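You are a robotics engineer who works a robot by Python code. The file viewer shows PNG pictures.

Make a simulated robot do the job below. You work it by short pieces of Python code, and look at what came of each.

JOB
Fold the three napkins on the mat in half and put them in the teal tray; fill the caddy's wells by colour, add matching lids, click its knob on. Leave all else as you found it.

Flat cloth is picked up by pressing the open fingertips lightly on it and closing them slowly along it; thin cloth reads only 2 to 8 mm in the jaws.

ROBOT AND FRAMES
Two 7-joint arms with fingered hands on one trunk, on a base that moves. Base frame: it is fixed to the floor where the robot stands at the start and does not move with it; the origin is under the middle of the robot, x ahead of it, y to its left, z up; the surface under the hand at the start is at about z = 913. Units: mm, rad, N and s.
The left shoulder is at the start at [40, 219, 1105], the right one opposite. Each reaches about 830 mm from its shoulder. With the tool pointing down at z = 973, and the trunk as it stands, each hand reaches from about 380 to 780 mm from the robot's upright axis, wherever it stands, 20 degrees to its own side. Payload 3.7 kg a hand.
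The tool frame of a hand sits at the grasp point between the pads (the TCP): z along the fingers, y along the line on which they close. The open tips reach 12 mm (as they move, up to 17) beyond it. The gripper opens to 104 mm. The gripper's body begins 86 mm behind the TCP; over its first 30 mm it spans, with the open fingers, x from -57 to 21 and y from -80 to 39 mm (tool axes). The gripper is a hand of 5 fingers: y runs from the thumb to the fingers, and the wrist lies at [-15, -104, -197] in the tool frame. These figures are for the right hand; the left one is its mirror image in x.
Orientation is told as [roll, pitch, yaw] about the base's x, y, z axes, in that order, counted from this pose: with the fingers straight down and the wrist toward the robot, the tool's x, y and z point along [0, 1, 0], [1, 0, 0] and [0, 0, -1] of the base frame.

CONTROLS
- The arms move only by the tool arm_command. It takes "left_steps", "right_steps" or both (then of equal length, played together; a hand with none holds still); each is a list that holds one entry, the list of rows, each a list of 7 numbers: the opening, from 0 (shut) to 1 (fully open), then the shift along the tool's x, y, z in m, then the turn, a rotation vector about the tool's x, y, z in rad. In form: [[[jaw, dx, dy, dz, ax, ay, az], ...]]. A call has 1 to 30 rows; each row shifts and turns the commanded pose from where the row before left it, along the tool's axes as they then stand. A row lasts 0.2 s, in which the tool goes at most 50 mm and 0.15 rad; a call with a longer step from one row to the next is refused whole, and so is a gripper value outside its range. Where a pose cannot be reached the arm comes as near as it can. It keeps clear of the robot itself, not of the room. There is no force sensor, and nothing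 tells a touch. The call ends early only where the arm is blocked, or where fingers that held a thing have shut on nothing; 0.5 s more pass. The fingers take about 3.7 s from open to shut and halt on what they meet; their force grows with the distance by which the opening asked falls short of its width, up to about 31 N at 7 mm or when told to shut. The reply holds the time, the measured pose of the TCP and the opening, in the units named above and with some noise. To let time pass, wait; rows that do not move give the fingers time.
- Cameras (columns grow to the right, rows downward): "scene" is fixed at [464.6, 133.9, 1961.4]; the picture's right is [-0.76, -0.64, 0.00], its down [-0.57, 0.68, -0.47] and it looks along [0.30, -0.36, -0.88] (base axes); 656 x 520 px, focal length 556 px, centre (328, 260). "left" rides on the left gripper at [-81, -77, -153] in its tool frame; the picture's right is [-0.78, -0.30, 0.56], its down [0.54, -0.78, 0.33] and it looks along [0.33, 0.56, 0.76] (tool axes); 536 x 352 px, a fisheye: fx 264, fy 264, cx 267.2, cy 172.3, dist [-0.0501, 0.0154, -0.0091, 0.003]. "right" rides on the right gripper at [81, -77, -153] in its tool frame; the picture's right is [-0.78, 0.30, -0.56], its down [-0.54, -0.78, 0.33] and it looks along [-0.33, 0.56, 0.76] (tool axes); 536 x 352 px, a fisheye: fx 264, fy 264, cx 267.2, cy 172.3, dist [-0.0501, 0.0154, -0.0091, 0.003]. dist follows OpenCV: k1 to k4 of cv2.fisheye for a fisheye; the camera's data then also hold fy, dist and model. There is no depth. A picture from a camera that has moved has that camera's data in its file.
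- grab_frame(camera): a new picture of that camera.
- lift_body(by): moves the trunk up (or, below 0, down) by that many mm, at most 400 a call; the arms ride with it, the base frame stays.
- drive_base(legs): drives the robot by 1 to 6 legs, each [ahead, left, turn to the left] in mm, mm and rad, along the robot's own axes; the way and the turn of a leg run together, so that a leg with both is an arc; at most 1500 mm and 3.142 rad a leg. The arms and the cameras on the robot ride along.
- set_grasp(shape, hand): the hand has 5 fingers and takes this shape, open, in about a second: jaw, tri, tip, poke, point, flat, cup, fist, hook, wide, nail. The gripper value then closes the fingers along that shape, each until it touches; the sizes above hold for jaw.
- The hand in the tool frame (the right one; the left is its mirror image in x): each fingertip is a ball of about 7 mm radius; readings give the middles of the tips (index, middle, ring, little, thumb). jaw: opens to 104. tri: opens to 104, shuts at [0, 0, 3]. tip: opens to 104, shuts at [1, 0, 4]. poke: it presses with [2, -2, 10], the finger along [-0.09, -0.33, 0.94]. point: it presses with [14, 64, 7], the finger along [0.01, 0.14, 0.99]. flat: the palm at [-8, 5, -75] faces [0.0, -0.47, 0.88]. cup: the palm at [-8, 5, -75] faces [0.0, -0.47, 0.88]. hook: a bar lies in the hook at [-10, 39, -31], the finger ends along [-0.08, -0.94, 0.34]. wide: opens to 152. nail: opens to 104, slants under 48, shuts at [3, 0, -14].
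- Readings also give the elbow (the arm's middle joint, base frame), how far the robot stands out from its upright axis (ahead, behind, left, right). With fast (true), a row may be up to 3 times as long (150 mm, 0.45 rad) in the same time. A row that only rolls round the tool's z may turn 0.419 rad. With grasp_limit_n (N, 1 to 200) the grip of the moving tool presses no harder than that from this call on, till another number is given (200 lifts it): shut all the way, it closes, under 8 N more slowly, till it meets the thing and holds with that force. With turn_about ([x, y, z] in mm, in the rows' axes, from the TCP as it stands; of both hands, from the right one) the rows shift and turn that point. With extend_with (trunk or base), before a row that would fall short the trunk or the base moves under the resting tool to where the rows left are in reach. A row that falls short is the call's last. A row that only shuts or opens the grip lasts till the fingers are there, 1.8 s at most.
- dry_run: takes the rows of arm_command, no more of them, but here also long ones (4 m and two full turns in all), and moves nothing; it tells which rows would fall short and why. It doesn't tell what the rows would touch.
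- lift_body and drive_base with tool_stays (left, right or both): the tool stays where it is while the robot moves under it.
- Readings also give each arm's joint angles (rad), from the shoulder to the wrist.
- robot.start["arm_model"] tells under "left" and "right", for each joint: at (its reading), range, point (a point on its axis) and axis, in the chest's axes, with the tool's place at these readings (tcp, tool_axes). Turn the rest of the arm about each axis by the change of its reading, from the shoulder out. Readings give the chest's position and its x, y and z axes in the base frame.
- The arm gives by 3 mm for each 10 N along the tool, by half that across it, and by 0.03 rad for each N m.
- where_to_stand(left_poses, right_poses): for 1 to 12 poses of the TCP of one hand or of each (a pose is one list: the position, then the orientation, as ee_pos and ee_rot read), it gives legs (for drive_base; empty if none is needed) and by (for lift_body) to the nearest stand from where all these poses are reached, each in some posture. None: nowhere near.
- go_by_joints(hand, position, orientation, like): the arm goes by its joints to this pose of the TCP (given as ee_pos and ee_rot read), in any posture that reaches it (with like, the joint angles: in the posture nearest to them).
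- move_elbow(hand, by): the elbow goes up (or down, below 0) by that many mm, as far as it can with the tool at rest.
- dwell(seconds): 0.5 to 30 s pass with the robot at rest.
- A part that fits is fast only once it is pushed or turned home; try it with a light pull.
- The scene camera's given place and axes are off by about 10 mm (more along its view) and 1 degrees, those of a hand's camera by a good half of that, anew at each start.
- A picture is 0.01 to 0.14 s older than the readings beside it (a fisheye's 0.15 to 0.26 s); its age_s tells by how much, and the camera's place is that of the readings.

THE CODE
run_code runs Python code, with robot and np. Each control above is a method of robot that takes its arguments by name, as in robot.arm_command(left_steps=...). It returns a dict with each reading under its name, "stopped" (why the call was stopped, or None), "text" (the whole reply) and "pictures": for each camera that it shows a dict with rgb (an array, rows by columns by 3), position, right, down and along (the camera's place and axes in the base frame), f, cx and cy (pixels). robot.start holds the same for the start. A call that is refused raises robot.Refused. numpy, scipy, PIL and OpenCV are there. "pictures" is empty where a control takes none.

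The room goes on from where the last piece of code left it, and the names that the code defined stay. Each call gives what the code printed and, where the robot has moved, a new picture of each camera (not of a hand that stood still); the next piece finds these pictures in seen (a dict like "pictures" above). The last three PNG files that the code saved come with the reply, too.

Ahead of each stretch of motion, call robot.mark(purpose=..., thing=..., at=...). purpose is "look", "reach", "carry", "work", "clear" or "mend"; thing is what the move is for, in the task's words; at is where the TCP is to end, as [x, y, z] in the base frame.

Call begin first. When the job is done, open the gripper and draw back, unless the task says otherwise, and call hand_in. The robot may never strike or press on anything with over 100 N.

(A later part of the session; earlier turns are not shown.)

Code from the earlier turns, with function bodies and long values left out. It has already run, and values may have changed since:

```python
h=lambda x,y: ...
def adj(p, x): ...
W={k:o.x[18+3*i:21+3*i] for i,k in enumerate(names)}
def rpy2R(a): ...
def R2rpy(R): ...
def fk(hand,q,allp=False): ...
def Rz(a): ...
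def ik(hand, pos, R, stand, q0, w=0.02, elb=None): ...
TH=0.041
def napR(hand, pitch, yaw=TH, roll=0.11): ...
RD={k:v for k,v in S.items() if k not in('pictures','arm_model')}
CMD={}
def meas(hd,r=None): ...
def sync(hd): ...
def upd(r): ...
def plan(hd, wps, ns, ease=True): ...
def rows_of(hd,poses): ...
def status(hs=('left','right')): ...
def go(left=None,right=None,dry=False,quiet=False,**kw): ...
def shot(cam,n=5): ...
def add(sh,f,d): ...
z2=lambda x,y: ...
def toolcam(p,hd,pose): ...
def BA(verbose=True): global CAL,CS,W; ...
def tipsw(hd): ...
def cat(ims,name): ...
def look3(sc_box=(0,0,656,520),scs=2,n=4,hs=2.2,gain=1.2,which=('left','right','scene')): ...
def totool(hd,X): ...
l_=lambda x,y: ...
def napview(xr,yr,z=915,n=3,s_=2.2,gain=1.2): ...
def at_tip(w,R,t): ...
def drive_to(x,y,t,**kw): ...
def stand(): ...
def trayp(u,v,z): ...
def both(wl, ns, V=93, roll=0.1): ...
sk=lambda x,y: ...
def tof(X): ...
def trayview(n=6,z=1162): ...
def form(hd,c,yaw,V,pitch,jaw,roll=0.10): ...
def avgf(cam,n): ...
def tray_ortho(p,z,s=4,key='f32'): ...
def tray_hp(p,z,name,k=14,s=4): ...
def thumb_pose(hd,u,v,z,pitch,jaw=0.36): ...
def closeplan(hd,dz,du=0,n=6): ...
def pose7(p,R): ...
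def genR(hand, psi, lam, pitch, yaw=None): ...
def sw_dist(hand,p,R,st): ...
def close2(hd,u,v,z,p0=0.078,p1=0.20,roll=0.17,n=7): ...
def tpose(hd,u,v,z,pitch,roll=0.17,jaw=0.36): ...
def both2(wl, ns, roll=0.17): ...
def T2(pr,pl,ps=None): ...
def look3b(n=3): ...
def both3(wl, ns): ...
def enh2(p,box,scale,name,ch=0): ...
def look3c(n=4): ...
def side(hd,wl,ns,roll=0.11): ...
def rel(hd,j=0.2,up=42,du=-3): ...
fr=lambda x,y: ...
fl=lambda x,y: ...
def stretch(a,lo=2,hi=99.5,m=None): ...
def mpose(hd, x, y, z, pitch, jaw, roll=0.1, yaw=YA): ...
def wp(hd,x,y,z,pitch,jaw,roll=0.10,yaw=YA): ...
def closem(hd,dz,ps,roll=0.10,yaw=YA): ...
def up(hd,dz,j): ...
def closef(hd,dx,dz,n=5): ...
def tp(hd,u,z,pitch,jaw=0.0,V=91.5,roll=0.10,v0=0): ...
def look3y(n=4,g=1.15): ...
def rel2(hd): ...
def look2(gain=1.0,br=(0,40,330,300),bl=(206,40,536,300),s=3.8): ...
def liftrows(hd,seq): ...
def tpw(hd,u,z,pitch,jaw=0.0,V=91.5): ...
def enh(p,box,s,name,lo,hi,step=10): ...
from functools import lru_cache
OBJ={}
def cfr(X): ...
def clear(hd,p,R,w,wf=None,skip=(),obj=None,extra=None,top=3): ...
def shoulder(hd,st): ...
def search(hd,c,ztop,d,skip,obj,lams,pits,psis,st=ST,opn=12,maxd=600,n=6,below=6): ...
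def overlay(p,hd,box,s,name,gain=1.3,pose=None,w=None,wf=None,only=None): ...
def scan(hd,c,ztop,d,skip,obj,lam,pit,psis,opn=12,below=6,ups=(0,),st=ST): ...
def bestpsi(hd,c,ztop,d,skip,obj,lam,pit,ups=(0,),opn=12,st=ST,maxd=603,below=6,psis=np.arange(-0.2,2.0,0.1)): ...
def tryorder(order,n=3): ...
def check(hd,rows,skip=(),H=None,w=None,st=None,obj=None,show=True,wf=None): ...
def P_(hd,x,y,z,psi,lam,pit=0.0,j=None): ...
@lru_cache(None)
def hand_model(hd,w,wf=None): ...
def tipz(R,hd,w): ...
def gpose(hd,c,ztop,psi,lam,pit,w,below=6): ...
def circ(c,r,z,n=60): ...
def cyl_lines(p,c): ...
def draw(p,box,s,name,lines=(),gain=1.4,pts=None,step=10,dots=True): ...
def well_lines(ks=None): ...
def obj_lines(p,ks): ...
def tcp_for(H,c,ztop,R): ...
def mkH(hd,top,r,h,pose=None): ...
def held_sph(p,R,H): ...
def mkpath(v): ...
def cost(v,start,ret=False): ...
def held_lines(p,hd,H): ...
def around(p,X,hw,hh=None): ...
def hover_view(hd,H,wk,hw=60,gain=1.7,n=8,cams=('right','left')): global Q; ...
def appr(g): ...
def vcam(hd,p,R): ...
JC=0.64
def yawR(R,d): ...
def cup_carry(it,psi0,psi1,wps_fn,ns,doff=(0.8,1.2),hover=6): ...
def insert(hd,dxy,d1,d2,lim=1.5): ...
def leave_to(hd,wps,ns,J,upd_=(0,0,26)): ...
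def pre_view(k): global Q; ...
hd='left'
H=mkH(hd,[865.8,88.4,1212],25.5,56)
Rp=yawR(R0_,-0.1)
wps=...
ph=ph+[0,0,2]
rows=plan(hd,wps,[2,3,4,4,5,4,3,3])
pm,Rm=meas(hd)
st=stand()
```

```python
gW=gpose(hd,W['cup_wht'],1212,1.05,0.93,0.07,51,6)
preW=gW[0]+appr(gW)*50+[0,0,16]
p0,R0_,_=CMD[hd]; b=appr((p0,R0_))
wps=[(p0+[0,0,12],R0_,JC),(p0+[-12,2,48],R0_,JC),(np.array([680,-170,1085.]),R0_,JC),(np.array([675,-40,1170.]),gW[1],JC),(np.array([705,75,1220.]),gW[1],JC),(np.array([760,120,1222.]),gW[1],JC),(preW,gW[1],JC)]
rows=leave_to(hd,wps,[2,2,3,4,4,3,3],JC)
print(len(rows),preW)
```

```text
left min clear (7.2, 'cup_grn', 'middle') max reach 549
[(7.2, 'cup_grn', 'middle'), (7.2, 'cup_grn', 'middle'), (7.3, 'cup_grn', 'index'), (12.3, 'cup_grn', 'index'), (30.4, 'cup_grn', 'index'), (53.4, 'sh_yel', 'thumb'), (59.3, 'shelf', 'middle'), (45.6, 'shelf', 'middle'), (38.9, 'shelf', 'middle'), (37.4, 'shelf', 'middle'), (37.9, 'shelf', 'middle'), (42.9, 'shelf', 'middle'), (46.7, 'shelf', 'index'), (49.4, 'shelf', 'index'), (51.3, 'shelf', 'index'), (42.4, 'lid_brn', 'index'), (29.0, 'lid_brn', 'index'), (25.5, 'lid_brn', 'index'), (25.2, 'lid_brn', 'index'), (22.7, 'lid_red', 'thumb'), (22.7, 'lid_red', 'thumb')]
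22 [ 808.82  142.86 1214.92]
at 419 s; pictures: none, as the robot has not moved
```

```python
robot.mark(purpose='clear',thing='green cup',at=(p0+[-12,2,48]).tolist())
go(rows[:5],quiet=True)
robot.mark(purpose='reach',thing='white cup',at=gW[0].tolist())
go(rows[5:])
pre_view('cup_wht')
```

```text
t 424.5 stopped: None | base [56.7, -163.1, 0.033] chest [62.0, -162.9, 1233.0]
  left pos [ 807.4  141.4 1214.8] dev [-1.42 -1.46 -0.12] rotdev [-0.0, -0.005, -0.001] w 66.4 elb [340.8, 247.0, 1283.1] q [1.761, 0.668, -1.559, 1.075, 1.395, -0.646, -0.826]
at 424 s; pictures: scene, left, a.png, b.png
```

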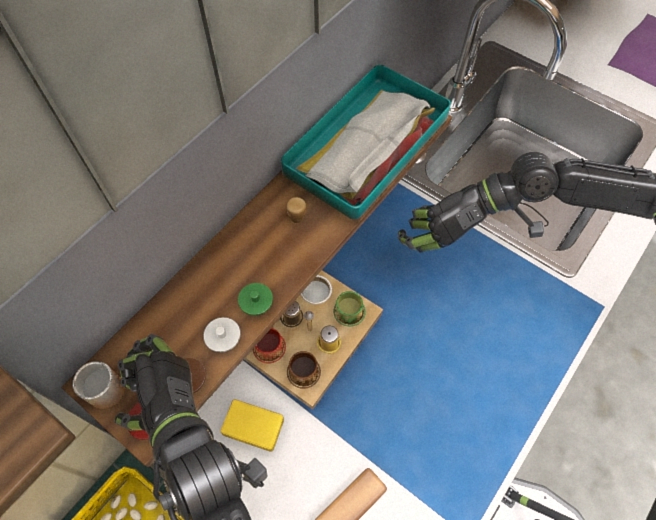

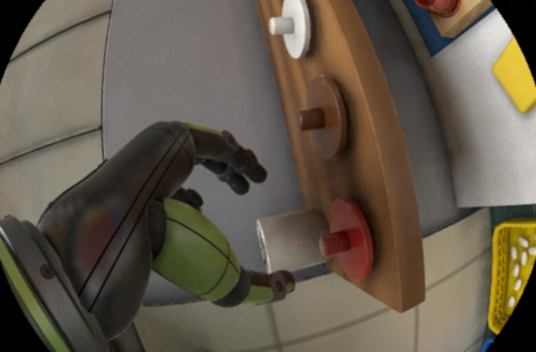

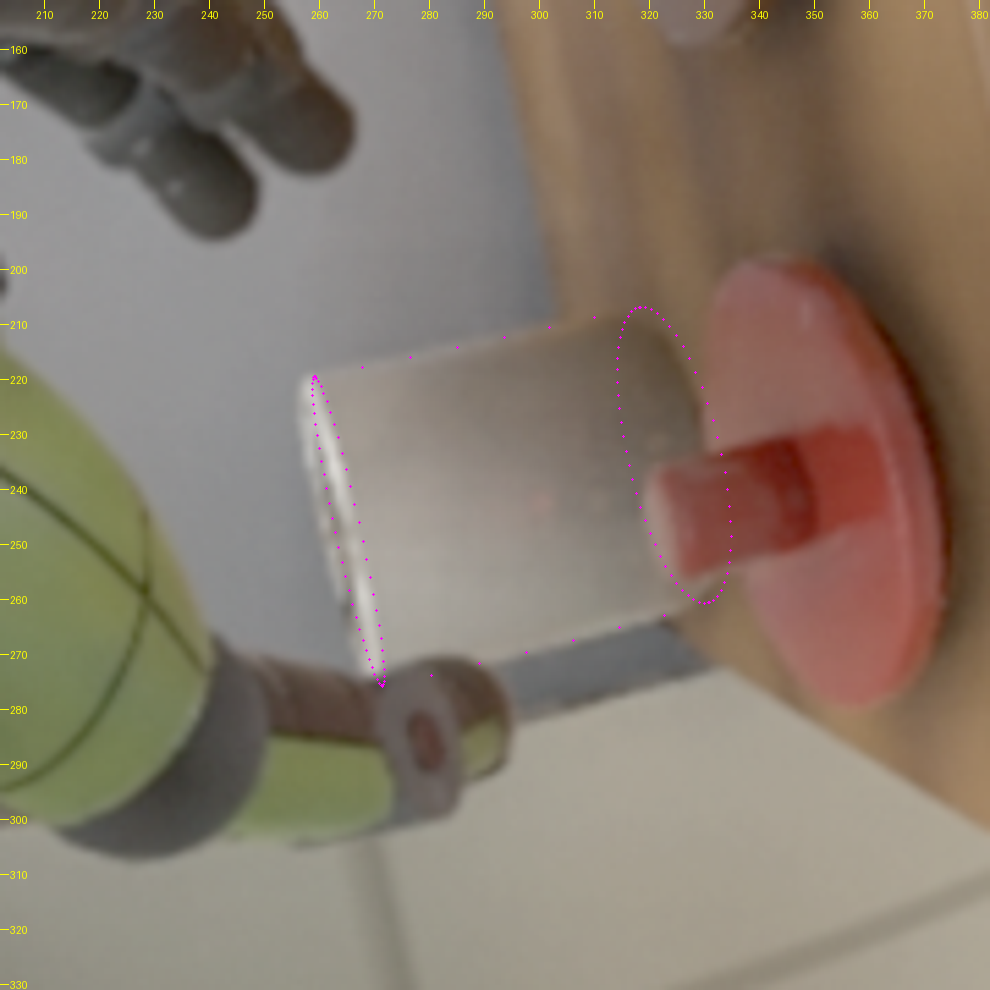

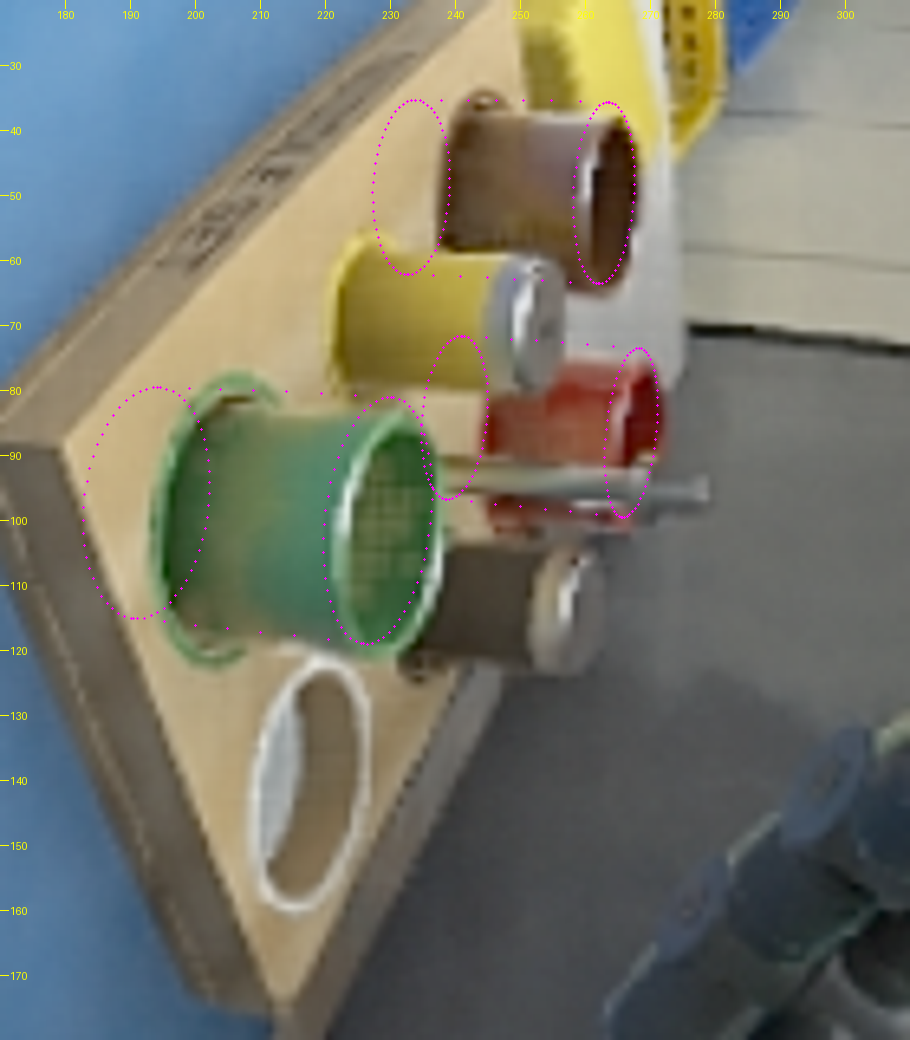

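```python
pg=gW[0]+[1.0,0.9,0.5]-2.0*appr(gW); R=gW[1]
rows=plan(hd,[(pg,R,0.62)],[6])
check(hd,rows,skip=('cup_wht',),show=False)
go(rows)
go([(pg,R,.56),(pg,R,0),(pg,R,0)],grasp_limit_n=12)
print(tipsw(hd).round(1))
Q={c:shot(c,5) for c in('left','right','scene')}
draw(Q['left'],around(Q['left'],W['cup_wht']-[0,0,25],70),7,'a.png',obj_lines(Q['left'],['cup_wht']),gain=1.8)
draw(Q['scene'],around(Q['scene'],W['cup_wht']-[0,0,25],45),10,'b.png',obj_lines(Q['scene'],['cup_wht']),gain=1.3)
```

```text
left min clear (20.4, 'wall', 'middle') max reach 596
t 426.8 stopped: None | base [56.7, -163.1, 0.033] chest [62.4, -163.0, 1233.0]
  left pos [ 853.9  167.8 1198.7] dev [-1.31 -1.33 -0.72] rotdev [0.003, -0.004, 0.002] w 64.2 elb [374.0, 198.0, 1268.0] q [1.679, 0.487, -1.421, 0.641, 1.613, -0.644, -1.255]
t 428.9 stopped: None | base [56.7, -163.1, 0.033] chest [62.2, -162.9, 1233.0]
  left pos [ 854.   167.9 1198.7] dev [-1.21 -1.23 -0.72] rotdev [0.002, -0.005, 0.002] w 45.3 elb [374.0, 198.0, 1268.0] q [1.679, 0.487, -1.421, 0.639, 1.614, -0.646, -1.257]
[[ 868.4  142.1 1190.7]
 [ 875.2  146.7 1205.4]
 [ 818.7  157.9 1254.9]
 [ 818.9  160.6 1267.9]
 [ 839.1  194.5 1195.1]]
at 429 s; pictures: scene, left, a.png, b.png
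```

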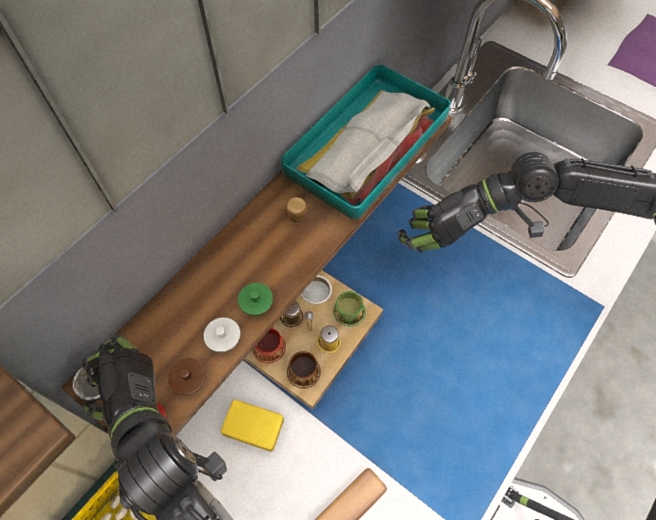

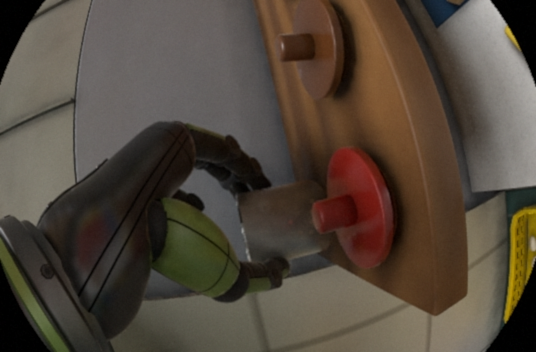

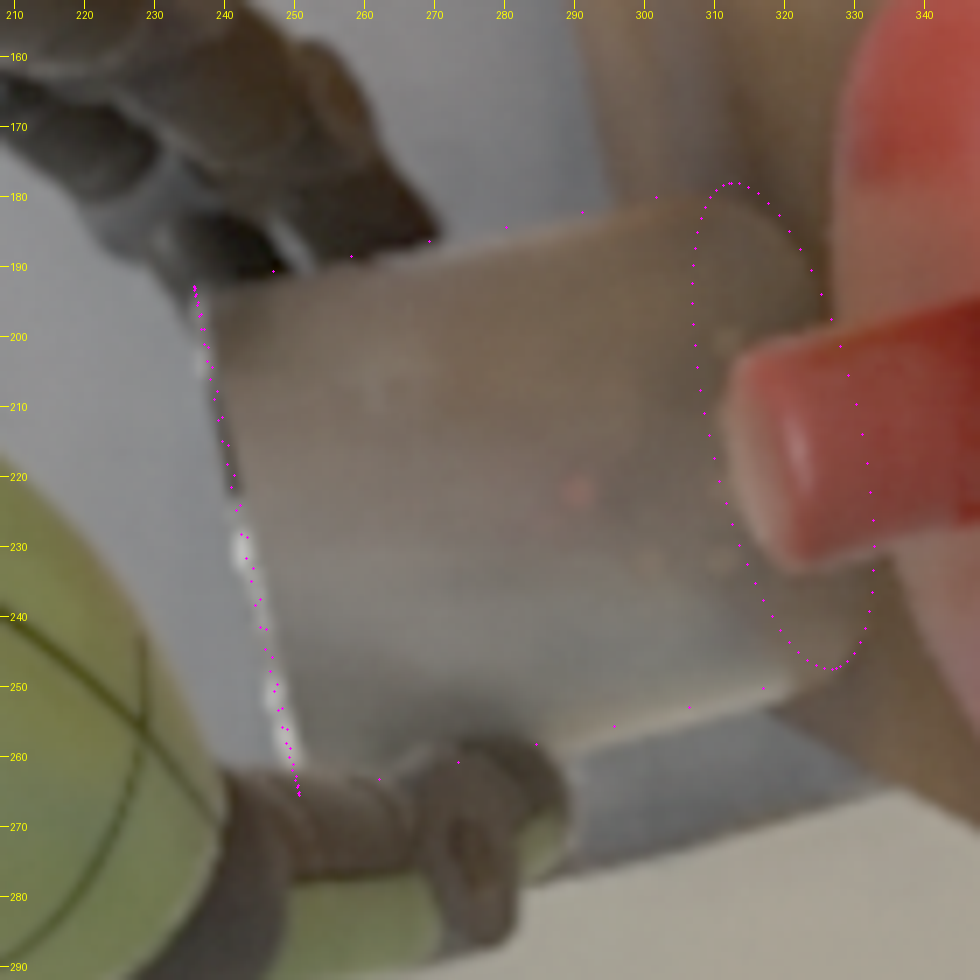

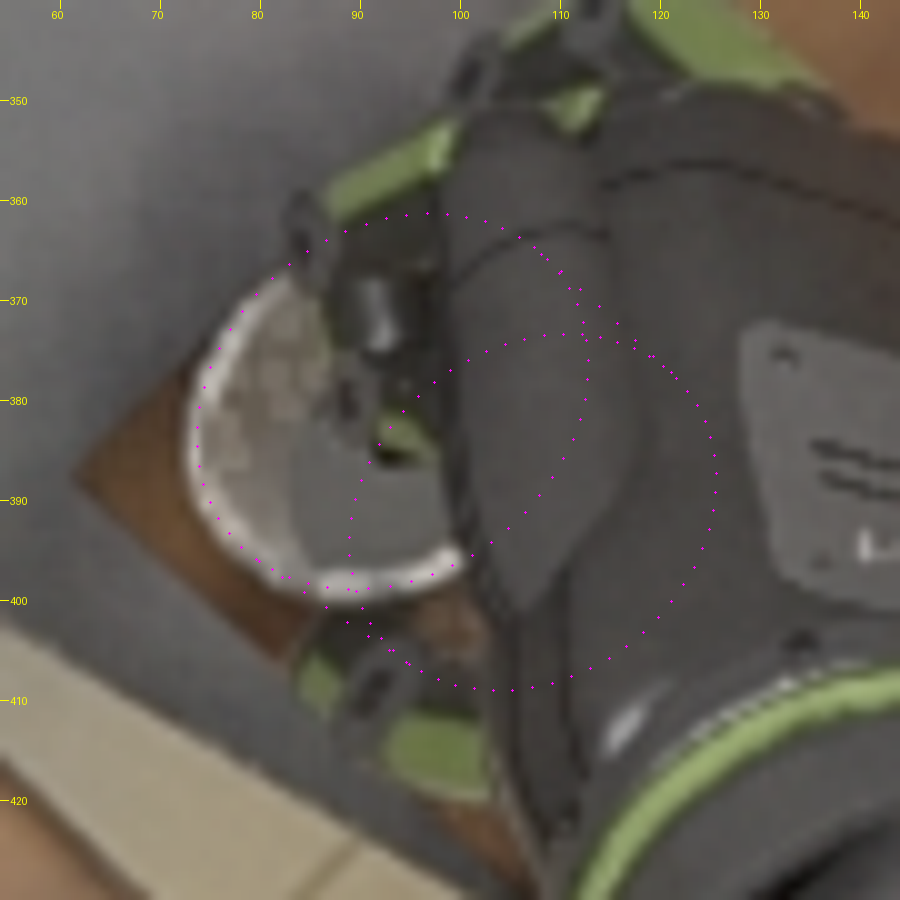

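```python
H=mkH(hd,[854.8,169.7,1212.3],25.5,56); print(H[0])
p0,R0_,_=CMD[hd]
tgt=W['w_wht'][:2]+[-1.3,1.0]
Rp=yawR(R0_,-(1.4-1.05)); ph=tcp_for(H,tgt,941.5+56+6,Rp)
wps=[(p0+[-2,0,14],R0_,0),(p0+[-22,-8,41],R0_,0),(np.array([765,122,1242.]),R0_,0),(np.array([695,40,1222.]),yawR(R0_,-0.12),0),(np.array([680,-110,1140.]),yawR(R0_,-0.3),0),(np.array([700,-215,1056.]),Rp,0),(np.array([745,-232,1035.]),Rp,0),(np.array([786,-227,1030.]),Rp,0),(ph+[0,0,16],Rp,0),(ph,Rp,0)]
rows=plan(hd,wps,[2,3,3,4,5,4,2,2,2,3])
o=check(hd,rows,skip=('cup_wht',),H=H,w=45)
r=go(rows,dry=True)
```

```text
[11.95 -0.13 -6.78]
(0, [855, 169, 1204], (2.4, 'shelf', 'held'), 596)
(1, [853, 169, 1213], (9.4, 'shelf', 'held'), 596)
(2, [850, 168, 1224], (19.0, 'shelf', 'held'), 594)
(3, [843, 165, 1235], (24.8, 'lid_red', 'held'), 589)
(4, [833, 161, 1240], (27.8, 'lid_red', 'held'), 581)
(5, [815, 153, 1241], (18.1, 'lid_red', 'held'), 562)
(6, [789, 138, 1242], (16.7, 'lid_red', 'held'), 535)
(7, [765, 122, 1242], (17.0, 'lid_red', 'held'), 509)
(8, [744, 105, 1240], (20.9, 'lid_brn', 'held'), 486)
(9, [723, 85, 1236], (23.0, 'lid_brn', 'held'), 464)
(10, [705, 63, 1229], (26.2, 'lid_brn', 'held'), 445)
(11, [695, 40, 1222], (31.3, 'shelf', 'held'), 433)
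(12, [690, 13, 1212], (30.7, 'shelf', 'held'), 427)
(13, [686, -17, 1197], (30.6, 'shelf', 'held'), 422)
(14, [683, -49, 1179], (34.6, 'shelf', 'held'), 420)
(15, [681, -80, 1159], (38.3, 'shelf', 'held'), 421)
(16, [680, -110, 1140], (40.8, 'shelf', 'held'), 425)
(17, [681, -140, 1119], (41.5, 'shelf', 'held'), 434)
(18, [686, -170, 1095], (45.0, 'shelf', 'held'), 448)
(19, [692, -197, 1073], (46.1, 'sh_yel', 'held'), 465)
(20, [700, -215, 1056], (35.1, 'sh_yel', 'held'), 481)
(21, [719, -227, 1043], (22.6, 'cup_grn', 'held'), 505)
(22, [745, -232, 1035], (14.6, 'cup_grn', 'held'), 531)
(23, [769, -230, 1033], (12.4, 'cup_grn', 'held'), 553)
(24, [786, -227, 1030], (13.5, 'shelf', 'palm'), 568)
(25, [794, -224, 1019], (17.1, 'shelf', 'palm'), 576)
(26, [797, -223, 1006], (21.4, 'caddy', 'held'), 580)
(27, [797, -223, 998], (13.9, 'caddy', 'held'), 582)
(28, [797, -223, 992], (7.8, 'caddy', 'held'), 583)
(29, [797, -223, 990], (5.4, 'caddy', 'held'), 583)
left 30 rows, max step 38.8 0.041
every row is in reach
left fingertips at the last pose, as now bent (base frame): [[802.0, -253.0, 982.0], [811.0, -251.0, 996.0], [761.0, -221.0, 1046.0], [762.0, -219.0, 1058.0], [793.0, -193.0, 985.0]]
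at 429 s; pictures: scene
```

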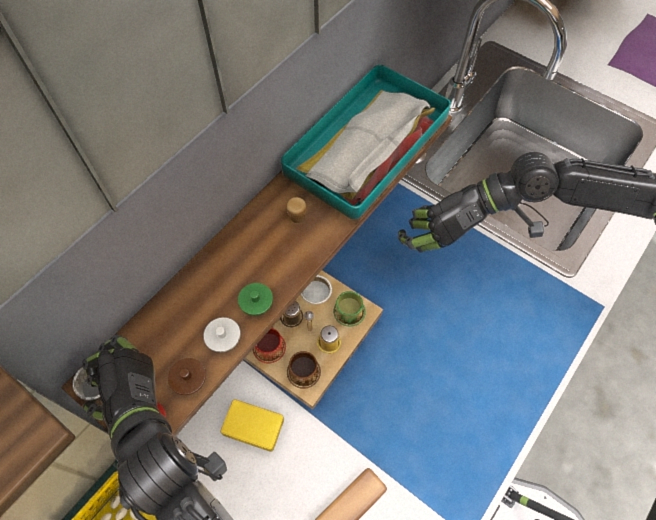

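```python
robot.mark(purpose='carry',thing='white cup',at=(ph-[0,0,26]).tolist())
go(rows)
pm,Rm=meas(hd); print((pm+Rm@H[0]).round(1),(Rm@H[4]).round(3),W['w_wht'])
Q={c:shot(c,8) for c in('left','right','scene')}
draw(Q['left'],(220,60,400,290),4.8,'a.png',held_lines(Q['left'],hd,H)+well_lines(['wht','grn'])+obj_lines(Q['left'],['cup_grn']),gain=1.9)
draw(Q['right'],around(Q['right'],W['w_wht']+[0,0,20],42),12,'b.png',held_lines(Q['right'],hd,H)+well_lines(['wht']),gain=1.7)
draw(Q['scene'],around(Q['scene'],W['w_wht']+[0,0,20],35),14,'c.png',held_lines(Q['scene'],hd,H)+well_lines(['wht']),gain=1.5)
```

```text
t 436.1 stopped: None | base [56.7, -163.1, 0.033] chest [62.6, -164.6, 1233.6]
  left pos [ 797.4 -224.4  989.3] dev [ 0.22 -1.83 -0.61] rotdev [0.003, -0.005, -0.001] w 44.5 elb [403.1, 40.0, 1177.1] q [1.396, -0.024, -1.705, 0.757, 0.885, -0.295, -0.375]
[ 798.8 -223.  1002.9] [-0. -0.  1.] [ 799.92 -222.15  941.27]
at 436 s; pictures: scene, left, a.png, b.png, c.png
```

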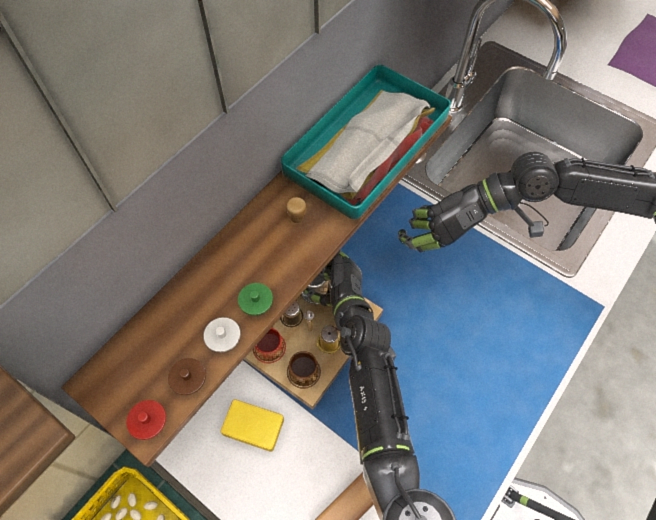

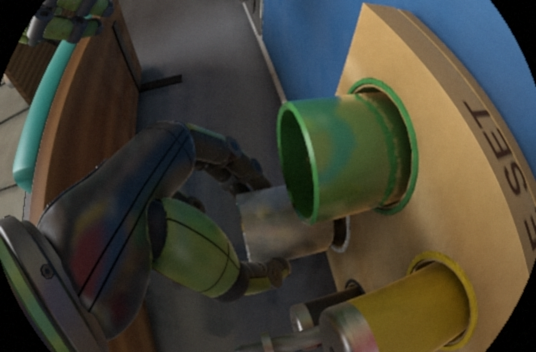

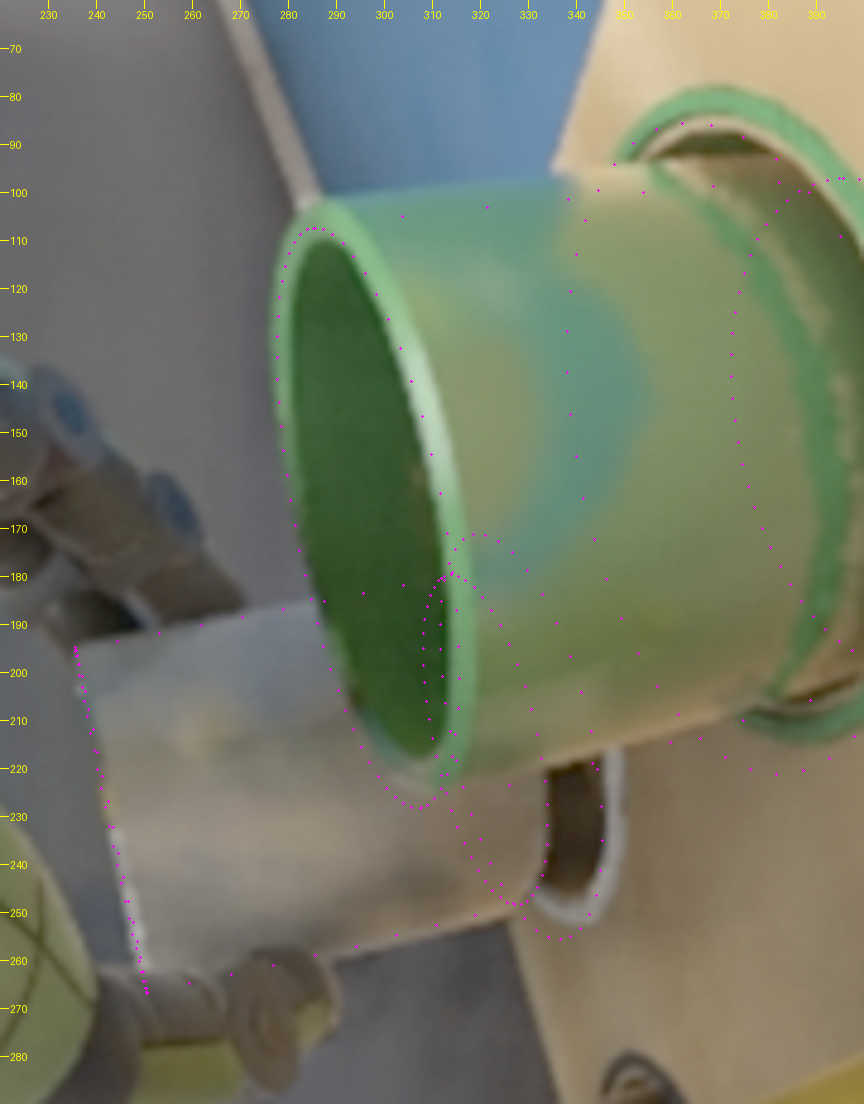

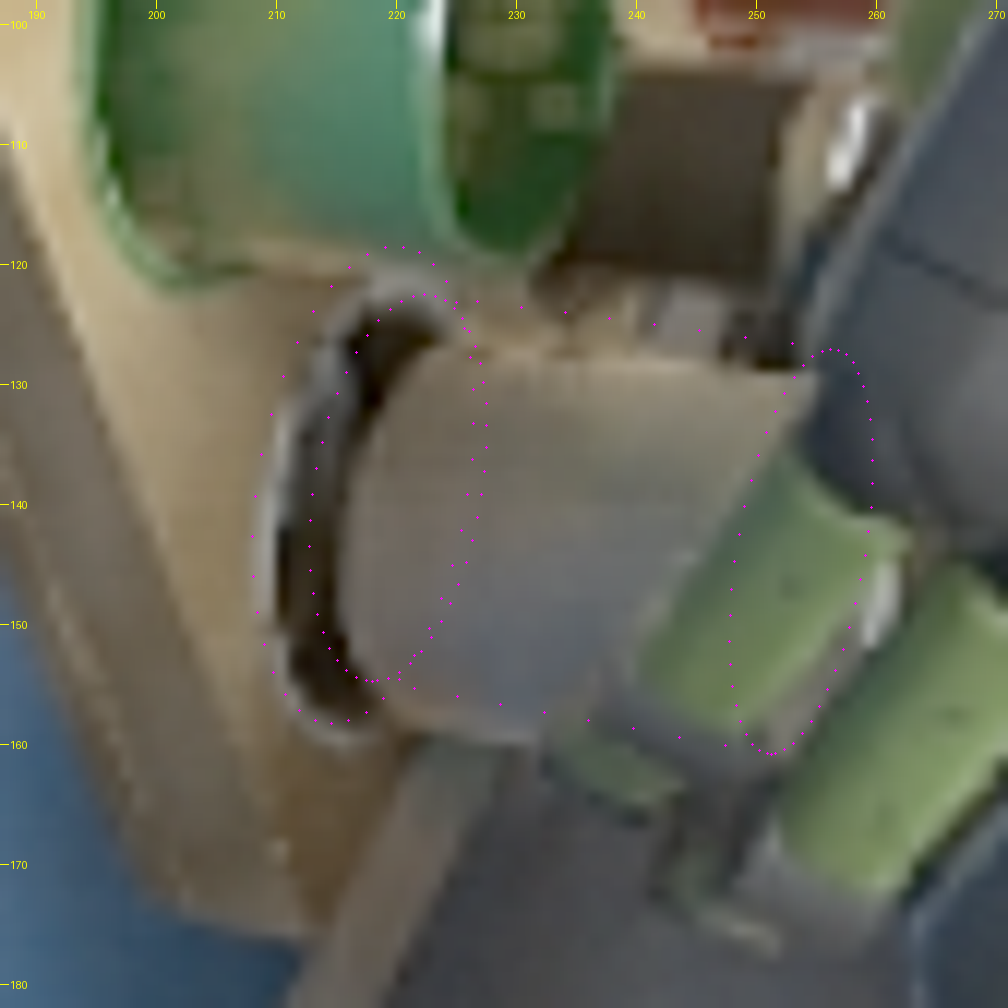

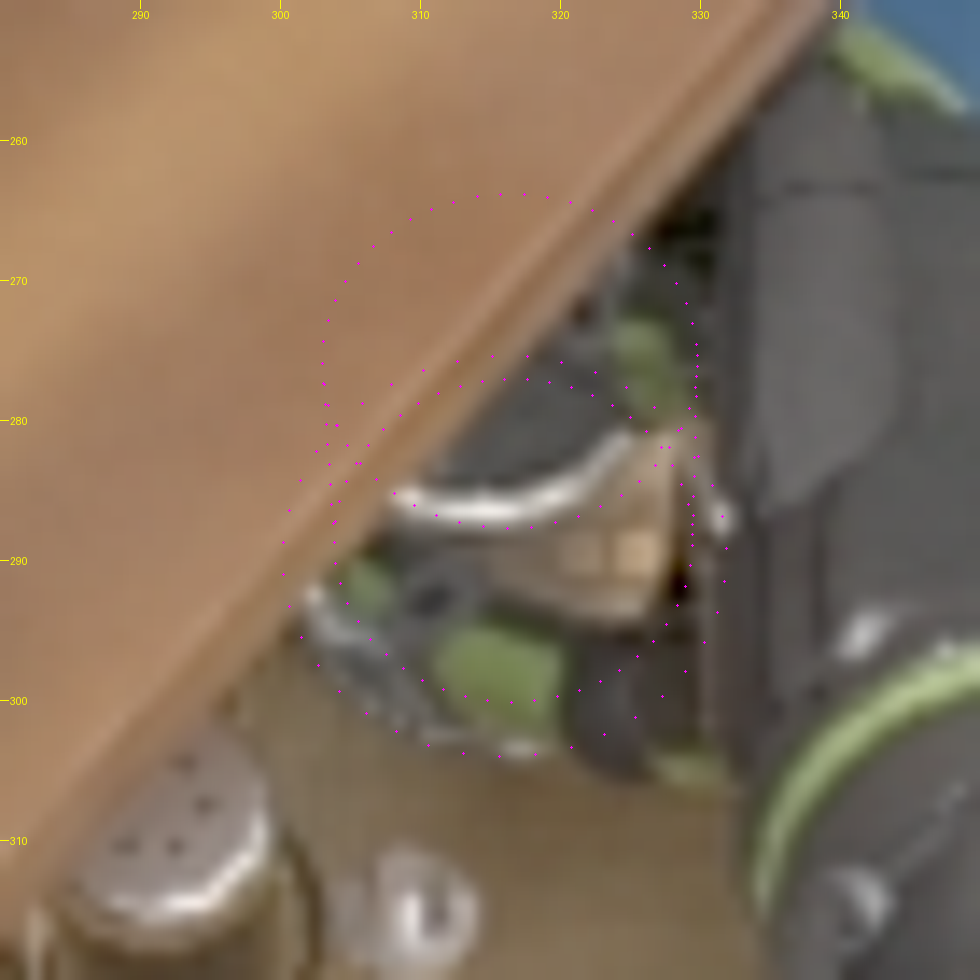

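```python
insert(hd,(-1.7,-0.3),15,27)
pm,Rm=meas(hd); print((pm+Rm@H[0]).round(1))
hover_view(hd,H,'wht',hw=70,cams=('left','right'))
```

```text
t 437.5 stopped: None | base [56.7, -163.1, 0.033] chest [62.7, -164.8, 1233.8]
  left pos [ 795.5 -224.4  974.6] dev [ 0.02 -1.53 -0.31] rotdev [0.003, -0.005, -0.001] w 44.5 elb [399.1, 37.9, 1162.0] q [1.342, -0.03, -1.635, 0.738, 0.834, -0.297, -0.415]
t 438.6 stopped: None | base [56.7, -163.1, 0.033] chest [62.2, -164.6, 1233.8]
  left pos [ 796.  -224.3  964.3] dev [ 0.52 -1.43  1.39] rotdev [0.003, -0.006, -0.001] w 44.5 elb [397.9, 32.9, 1156.1] q [1.325, -0.045, -1.641, 0.7, 0.841, -0.269, -0.431]
[ 797.4 -222.9  977.9]
at 439 s; pictures: scene, left, a.png, b.png
```

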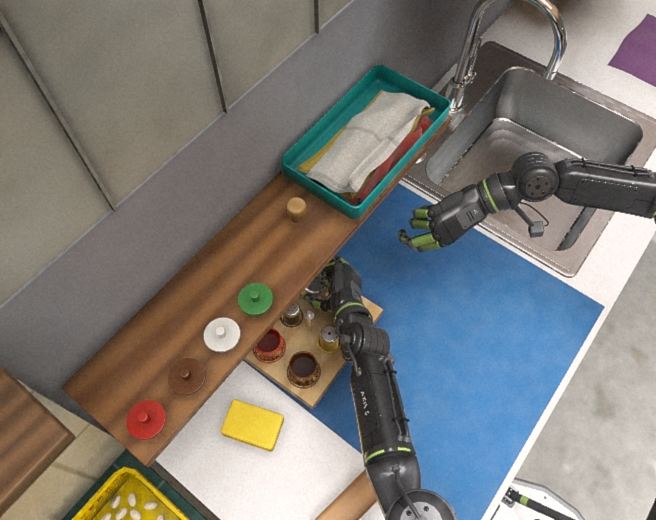

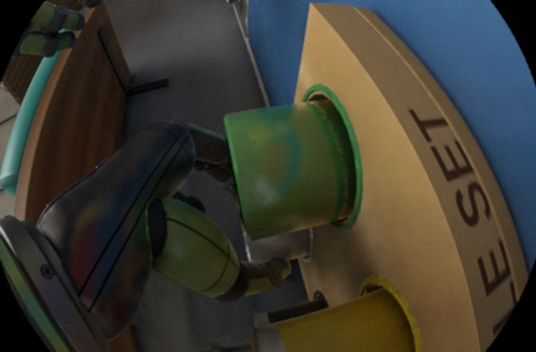

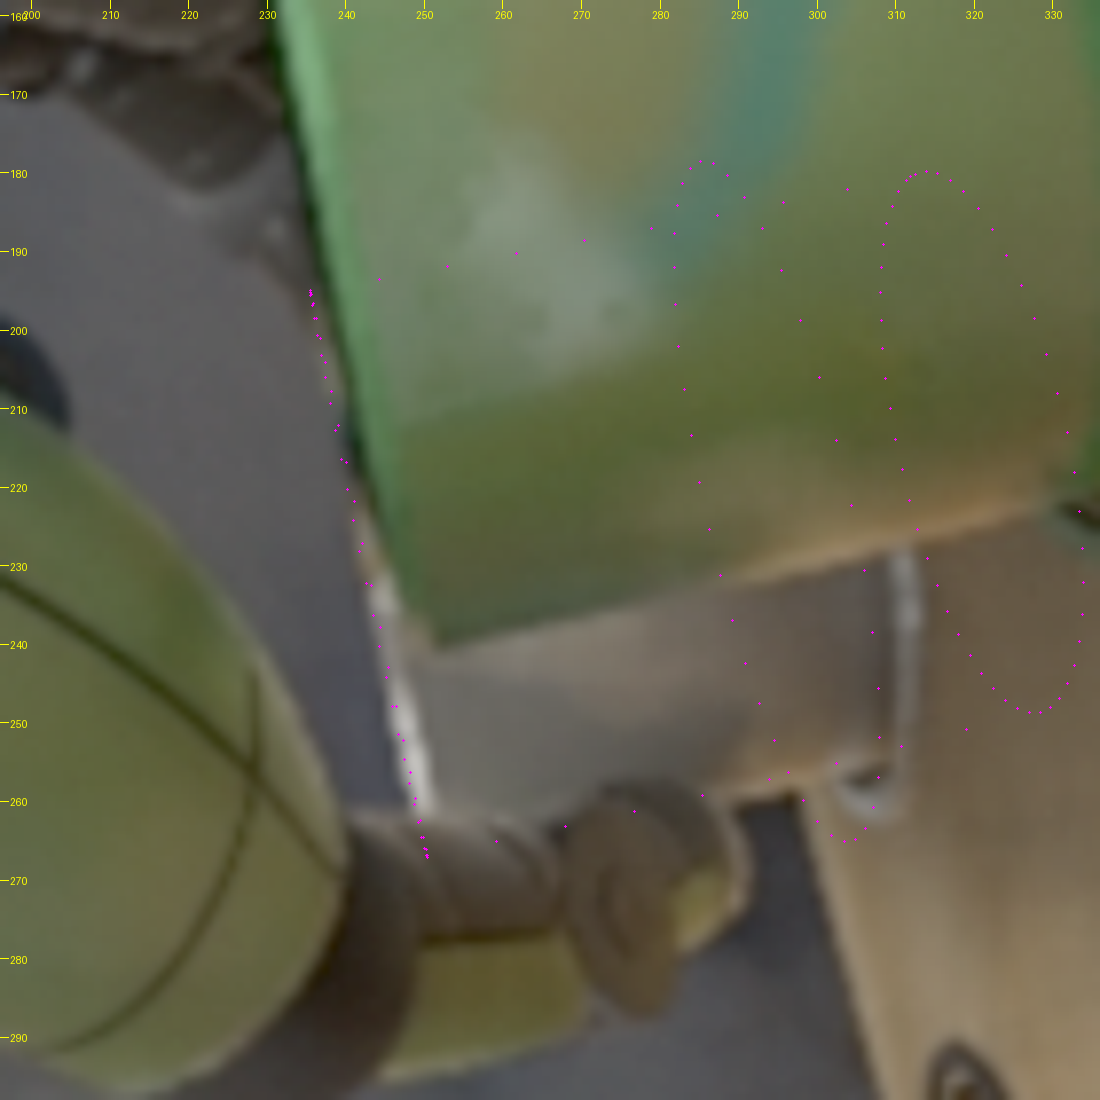

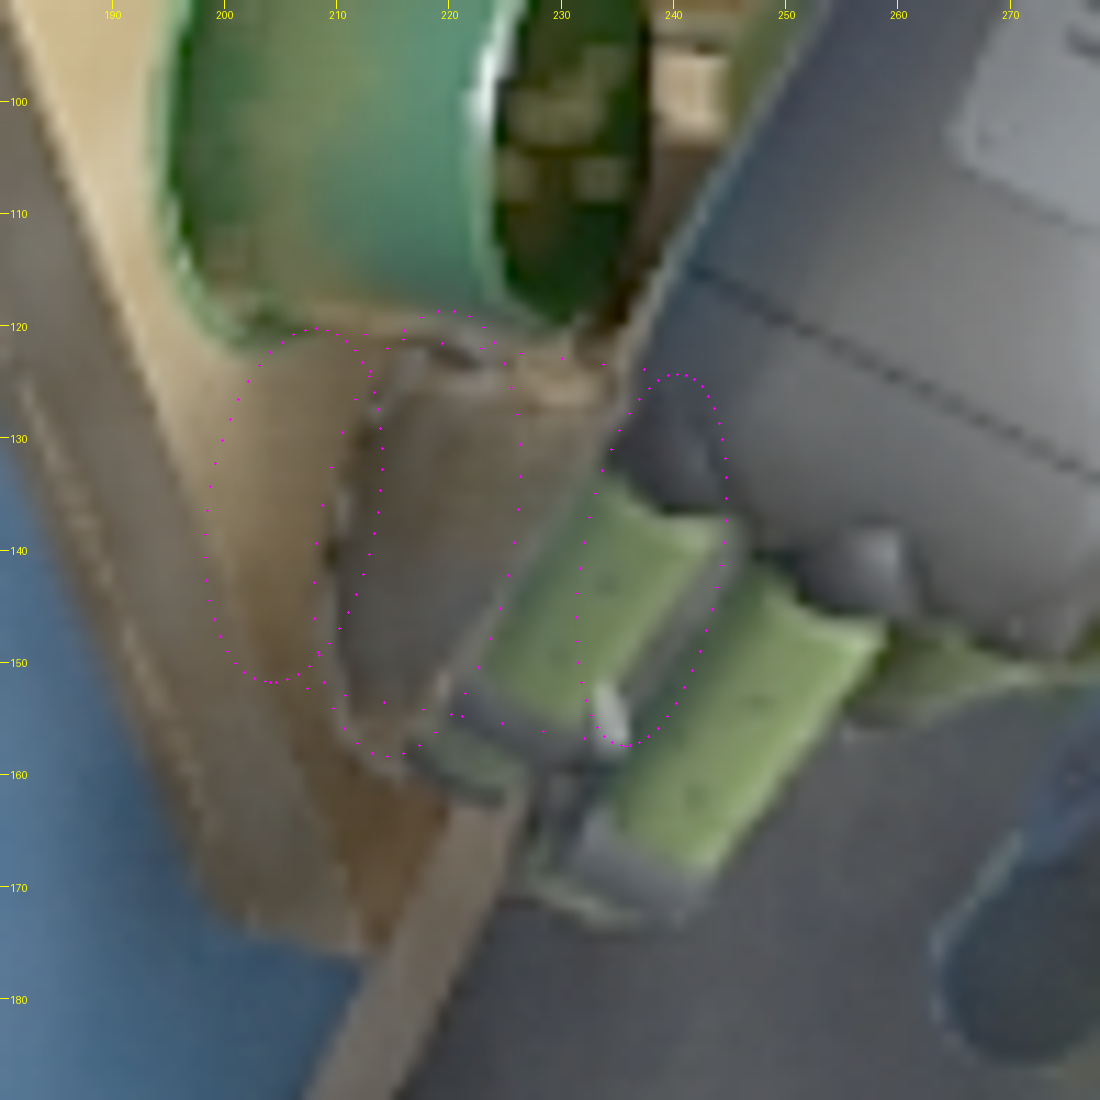

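```python
OBJ['cup_wht']=[(*W['w_wht'][:2],25.5,922,978)]
print(RD['left_fingertips'],RD['right_fingertips'])
print([k for k in RD.keys()])
```

```text
@lru_cache(None)
[[-8.9, 28.4, 4.3], [10.1, 29.8, 4.3], [25.5, -5.0, -64.8], [37.3, -5.8, -71.2], [0.8, -30.6, 3.4]] [[8.9, 28.5, 4.4], [-9.1, 27.7, 4.1], [-24.7, -7.2, -55.8], [-36.5, -7.7, -61.6], [0.6, -29.2, 2.5]]
['stopped', 'text', 'time_s', 'left_ee_pos', 'left_ee_rot', 'left_gripper_width', 'left_shape', 'left_fingertips', 'left_joint angles', 'left_elbow', 'right_ee_pos', 'right_ee_rot', 'right_gripper_width', 'right_shape', 'right_fingertips', 'right_joint angles', 'right_elbow', 'trunk travel left (down, up)', 'robot x, y, heading', 'stands out', 'chest position', 'chest axes', "left joints allow a turn about the tool's z of", "right joints allow a turn about the tool's z of", 'stopped in row 2 (right hand)', 'stopped in row 3 (right hand)', 'taken', 'stopped in row 2 (left hand)']
at 439 s; pictures: none, as the robot has not moved
```

```python
hand_model_tri=hand_model
SHAPE={'left':'tri','right':'tri'}
@lru_cache(None)
def hand_model_tip(hd,w,wf=None):
    sg=1 if hd=='right' else -1; A,nm=hand_model_tri(hd,w,wf); A=A.copy(); A[:,0]*=sg
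    k=nm=='index'; A[k,0]=np.interp(A[k,2],[-80,4],[9,2])
    k=nm!='middle'; A=A[k]; nm=nm[k]; ex=[]
    for a,b in(((-10,-7,-45),(-10,0,-31)),((-10,0,-31),(-10,20,-37)),((-10,20,-37),(-9,24,-82))):
        for t in np.linspace(0,1,6): ex.append(np.r_[np.array(a)+(np.array(b)-np.array(a))*t,9])
    A=np.r_[A,np.array(ex)]; nm=np.r_[nm,['middle']*len(ex)]; A[:,0]*=sg
    return A,nm
def hand_model(hd,w,wf=None): return (hand_model_tip if SHAPE[hd]=='tip' else hand_model_tri)(hd,w,wf)
def tpose(hd,c,z,psi,lam,pit=0.0,off=(1,0,3.5)):
    R=genR(hd,psi,lam,pit,TH); o=np.array(off,float)*[1 if hd=='right' else -1,1,1]
    return np.array([c[0],c[1],z])-R@o,R
SHAPE['left']='tip'
for lam in(0.6,0.7,0.8,0.9):
    print('lam',lam)
    for k in('wht','red','brn','grn'):
        s=''
        for psi in(0.9,1.1,1.3,1.5,1.7):
            p,R=tpose(hd,W['w_'+k],990,psi,lam); c=min(clear(hd,p+[0,0,u],R,28,None,('cup_'+k,),top=1)[0] for u in(0,25))
            s+=f' {psi}:{c[0]:.0f}({c[1]},{c[2][:6]})/{sw_dist(hd,p,R,st):.0f}'
        print('  ',k,s)
    for k in('wht','red','grn'):
        s=''
        for psi in(0.9,1.1,1.3,1.5):
            p,R=tpose(hd,W['lid_'+k],1176.5,psi,lam); c=clear(hd,p,R,28,None,('lid_'+k,'shelf'),top=1)[0]
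            s+=f' {psi}:{c[0]:.0f}({c[1]},{c[2][:6]})/{sw_dist(hd,p,R,st):.0f}'
        print('   lid',k,s)
SHAPE['left']='tri'
```

```text
lam 0.6
   wht  0.9:-13(shelf,palm)/626 1.1:-13(shelf,palm)/619 1.3:-14(shelf,palm)/620 1.5:-18(shelf,palm)/627 1.7:-23(shelf,palm)/641
   red  0.9:-10(shelf,palm)/568 1.1:-10(shelf,palm)/568 1.3:-11(shelf,palm)/575 1.5:-14(shelf,palm)/589 1.7:-19(shelf,palm)/609
   brn  0.9:24(sh_yel,index)/491 1.1:22(sh_yel,index)/490 1.3:23(sh_yel,index)/497 1.5:25(sh_yel,index)/510 1.7:28(sh_yel,index)/529
   grn  0.9:31(shelf,palm)/556 1.1:30(sh_yel,thumb)/548 1.3:27(sh_yel,thumb)/547 1.5:24(sh_yel,thumb)/553 1.7:23(sh_yel,thumb)/566
   lid wht  0.9:18(lid_grn,index)/564 1.1:16(lid_grn,index)/568 1.3:16(lid_grn,index)/579 1.5:17(lid_grn,index)/596
   lid red  0.9:21(lid_brn,index)/567 1.1:20(lid_brn,index)/579 1.3:20(lid_brn,index)/596 1.5:21(lid_brn,index)/619
   lid grn  0.9:24(lid_wht,thumb)/576 1.1:21(lid_wht,thumb)/576 1.3:19(lid_wht,thumb)/584 1.5:17(lid_wht,thumb)/597
lam 0.7
   wht  0.9:-4(shelf,palm)/620 1.1:-4(shelf,palm)/610 1.3:-4(shelf,palm)/608 1.5:-6(shelf,palm)/613 1.7:-11(shelf,palm)/626
   red  0.9:-2(shelf,palm)/559 1.1:-1(shelf,palm)/556 1.3:-1(shelf,palm)/562 1.5:-2(shelf,palm)/574 1.7:-7(shelf,palm)/593
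   brn  0.9:22(sh_yel,index)/483 1.1:21(sh_yel,index)/479 1.3:22(sh_yel,index)/483 1.5:24(sh_yel,index)/495 1.7:28(sh_yel,index)/514
   grn  0.9:33(sh_yel,thumb)/552 1.1:30(sh_yel,thumb)/540 1.3:27(sh_yel,thumb)/536 1.5:24(sh_yel,thumb)/540 1.7:22(sh_yel,thumb)/551
   lid wht  0.9:16(lid_grn,index)/550 1.1:15(lid_grn,index)/552 1.3:15(lid_grn,index)/561 1.5:16(lid_grn,index)/577
   lid red  0.9:19(lid_brn,index)/550 1.1:18(lid_brn,index)/560 1.3:18(lid_brn,index)/578 1.5:20(lid_brn,index)/600
   lid grn  0.9:24(lid_wht,thumb)/564 1.1:21(lid_wht,thumb)/561 1.3:19(lid_wht,thumb)/566 1.5:17(lid_wht,thumb)/579
lam 0.8
   wht  0.9:4(shelf,palm)/616 1.1:6(shelf,palm)/603 1.3:6(shelf,palm)/598 1.5:6(shelf,palm)/601 1.7:2(shelf,palm)/613
   red  0.9:6(shelf,palm)/552 1.1:8(shelf,palm)/546 1.3:9(shelf,palm)/549 1.5:9(shelf,palm)/561 1.7:6(shelf,palm)/580
   brn  0.9:20(sh_yel,index)/477 1.1:20(sh_yel,index)/470 1.3:20(sh_yel,index)/472 1.5:24(sh_yel,index)/482 1.7:28(sh_yel,index)/500
   grn  0.9:33(sh_yel,thumb)/550 1.1:30(sh_yel,thumb)/534 1.3:27(sh_yel,thumb)/527 1.5:24(sh_yel,thumb)/528 1.7:22(sh_yel,thumb)/538
   lid wht  0.9:15(lid_grn,index)/537 1.1:14(lid_grn,index)/536 1.3:14(lid_grn,index)/544 1.5:16(lid_grn,index)/560
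   lid red  0.9:18(lid_brn,index)/534 1.1:16(lid_brn,index)/543 1.3:17(lid_brn,index)/560 1.5:19(lid_brn,index)/583
   lid grn  0.9:24(lid_wht,thumb)/552 1.1:21(lid_wht,thumb)/547 1.3:19(lid_wht,thumb)/550 1.5:17(lid_wht,thumb)/562
lam 0.9
   wht  0.9:13(shelf,palm)/613 1.1:15(shelf,palm)/597 1.3:16(shelf,palm)/589 1.5:16(shelf,palm)/590 1.7:14(shelf,palm)/601
   red  0.9:5(post,index)/547 1.1:9(post,index)/538 1.3:15(post,index)/539 1.5:19(post,index)/549 1.7:18(shelf,palm)/568
   brn  0.9:17(sh_yel,index)/473 1.1:18(sh_yel,index)/463 1.3:19(sh_yel,index)/462 1.5:23(sh_yel,index)/471 1.7:28(sh_yel,index)/489
   grn  0.9:33(sh_yel,thumb)/548 1.1:30(sh_yel,thumb)/530 1.3:27(sh_yel,thumb)/519 1.5:23(sh_yel,thumb)/518 1.7:21(sh_yel,thumb)/526
   lid wht  0.9:13(lid_grn,index)/525 1.1:12(lid_grn,index)/522 1.3:13(lid_grn,index)/528 1.5:15(lid_grn,index)/543
   lid red  0.9:16(lid_brn,index)/520 1.1:15(lid_brn,index)/527 1.3:16(lid_brn,index)/543 1.5:18(lid_brn,index)/567
   lid grn  0.9:24(lid_wht,thumb)/542 1.1:21(lid_wht,thumb)/534 1.3:19(lid_wht,thumb)/535 1.5:16(lid_wht,thumb)/545
at 439 s; pictures: none, as the robot has not moved
```

```python
p0,R0_,_=CMD[hd]
wps=[(p0+[0,0,12],R0_,0.62),(p0+[-8,-2,46],R0_,0.62),(p0+[-45,-2,62],R0_,0.62),(np.array([695,-205,1062.]),R0_,0.7)]
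rows=leave_to(hd,wps,[2,2,2,3],0.62)
o=check(hd,[(p0,R0_,0.62)],show=True)
print(clear(hd,p0,R0_,64,None,('cup_wht',),top=4))
```

```text
left min clear (5.5, 'cup_wht', 'middle') max reach 587
[(5.5, 'cup_wht', 'middle'), (5.6, 'cup_wht', 'middle'), (5.9, 'cup_wht', 'thumb'), (14.5, 'cup_wht', 'thumb'), (18.3, 'post', 'thumb'), (20.3, 'post', 'thumb'), (25.6, 'post', 'thumb'), (41.5, 'post', 'thumb'), (58.3, 'post', 'thumb')]
(0, [795, -223, 963], (5.5, 'cup_wht', 'middle'), 588)
[(6.9, 'caddy', 'index'), (8.6, 'cup_grn', 'thumbbase'), (12.6, 'sh_blk', 'thumb'), (16.9, 'post', 'thumbbase')]
at 439 s; pictures: none, as the robot has not moved
```

```python
robot.mark(purpose='clear',thing='white cup',at=[695,-205,1062])
go(rows)
robot.mark(purpose='reach',thing='white lid',at=[787,3,1177])
r=upd(robot.set_grasp(shape='tip',hand='left')); SHAPE['left']='tip'
CMD[hd]=(CMD[hd][0],CMD[hd][1],1.0)
status(['left']); print(RD['left_fingertips'])
Q={c:shot(c,6) for c in('left','right','scene')}
draw(Q['right'],(170,20,310,180),6.5,'b.png',obj_lines(Q['right'],[c for c in OBJ if c[:3]=='cup']),gain=1.5)
draw(Q['scene'],(235,255,395,415),6.5,'a.png',obj_lines(Q['scene'],[c for c in OBJ if c[:3]=='cup']),gain=1.3)
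```

```text
t 442.3 stopped: None | base [56.7, -163.1, 0.033] chest [61.9, -164.2, 1233.2]
  left pos [ 694.8 -206.  1061.3] dev [-0.2 -1.  -0.7] rotdev [0.003, -0.004, -0.001] w 72.8 elb [393.9, 139.1, 1182.1] q [1.398, 0.29, -1.491, 1.52, 0.532, -0.763, -0.089]
t 443.2 stopped: None | base [56.7, -163.1, 0.033] chest [61.9, -164.2, 1233.2]
  left pos [ 694.6 -206.3 1061.2] dev [-0.4 -1.3 -0.8] rotdev [0.003, -0.004, -0.001] w 99.0 elb [393.9, 139.1, 1182.1] q [1.398, 0.29, -1.491, 1.522, 0.532, -0.763, -0.087]
[[-0.1, 58.7, 1.7], [8.9, -3.5, -45.1], [24.8, -6.5, -55.6], [37.3, -8.1, -61.4], [0.4, -59.7, 1.3]]
at 443 s; pictures: scene, left, b.png, a.png
```

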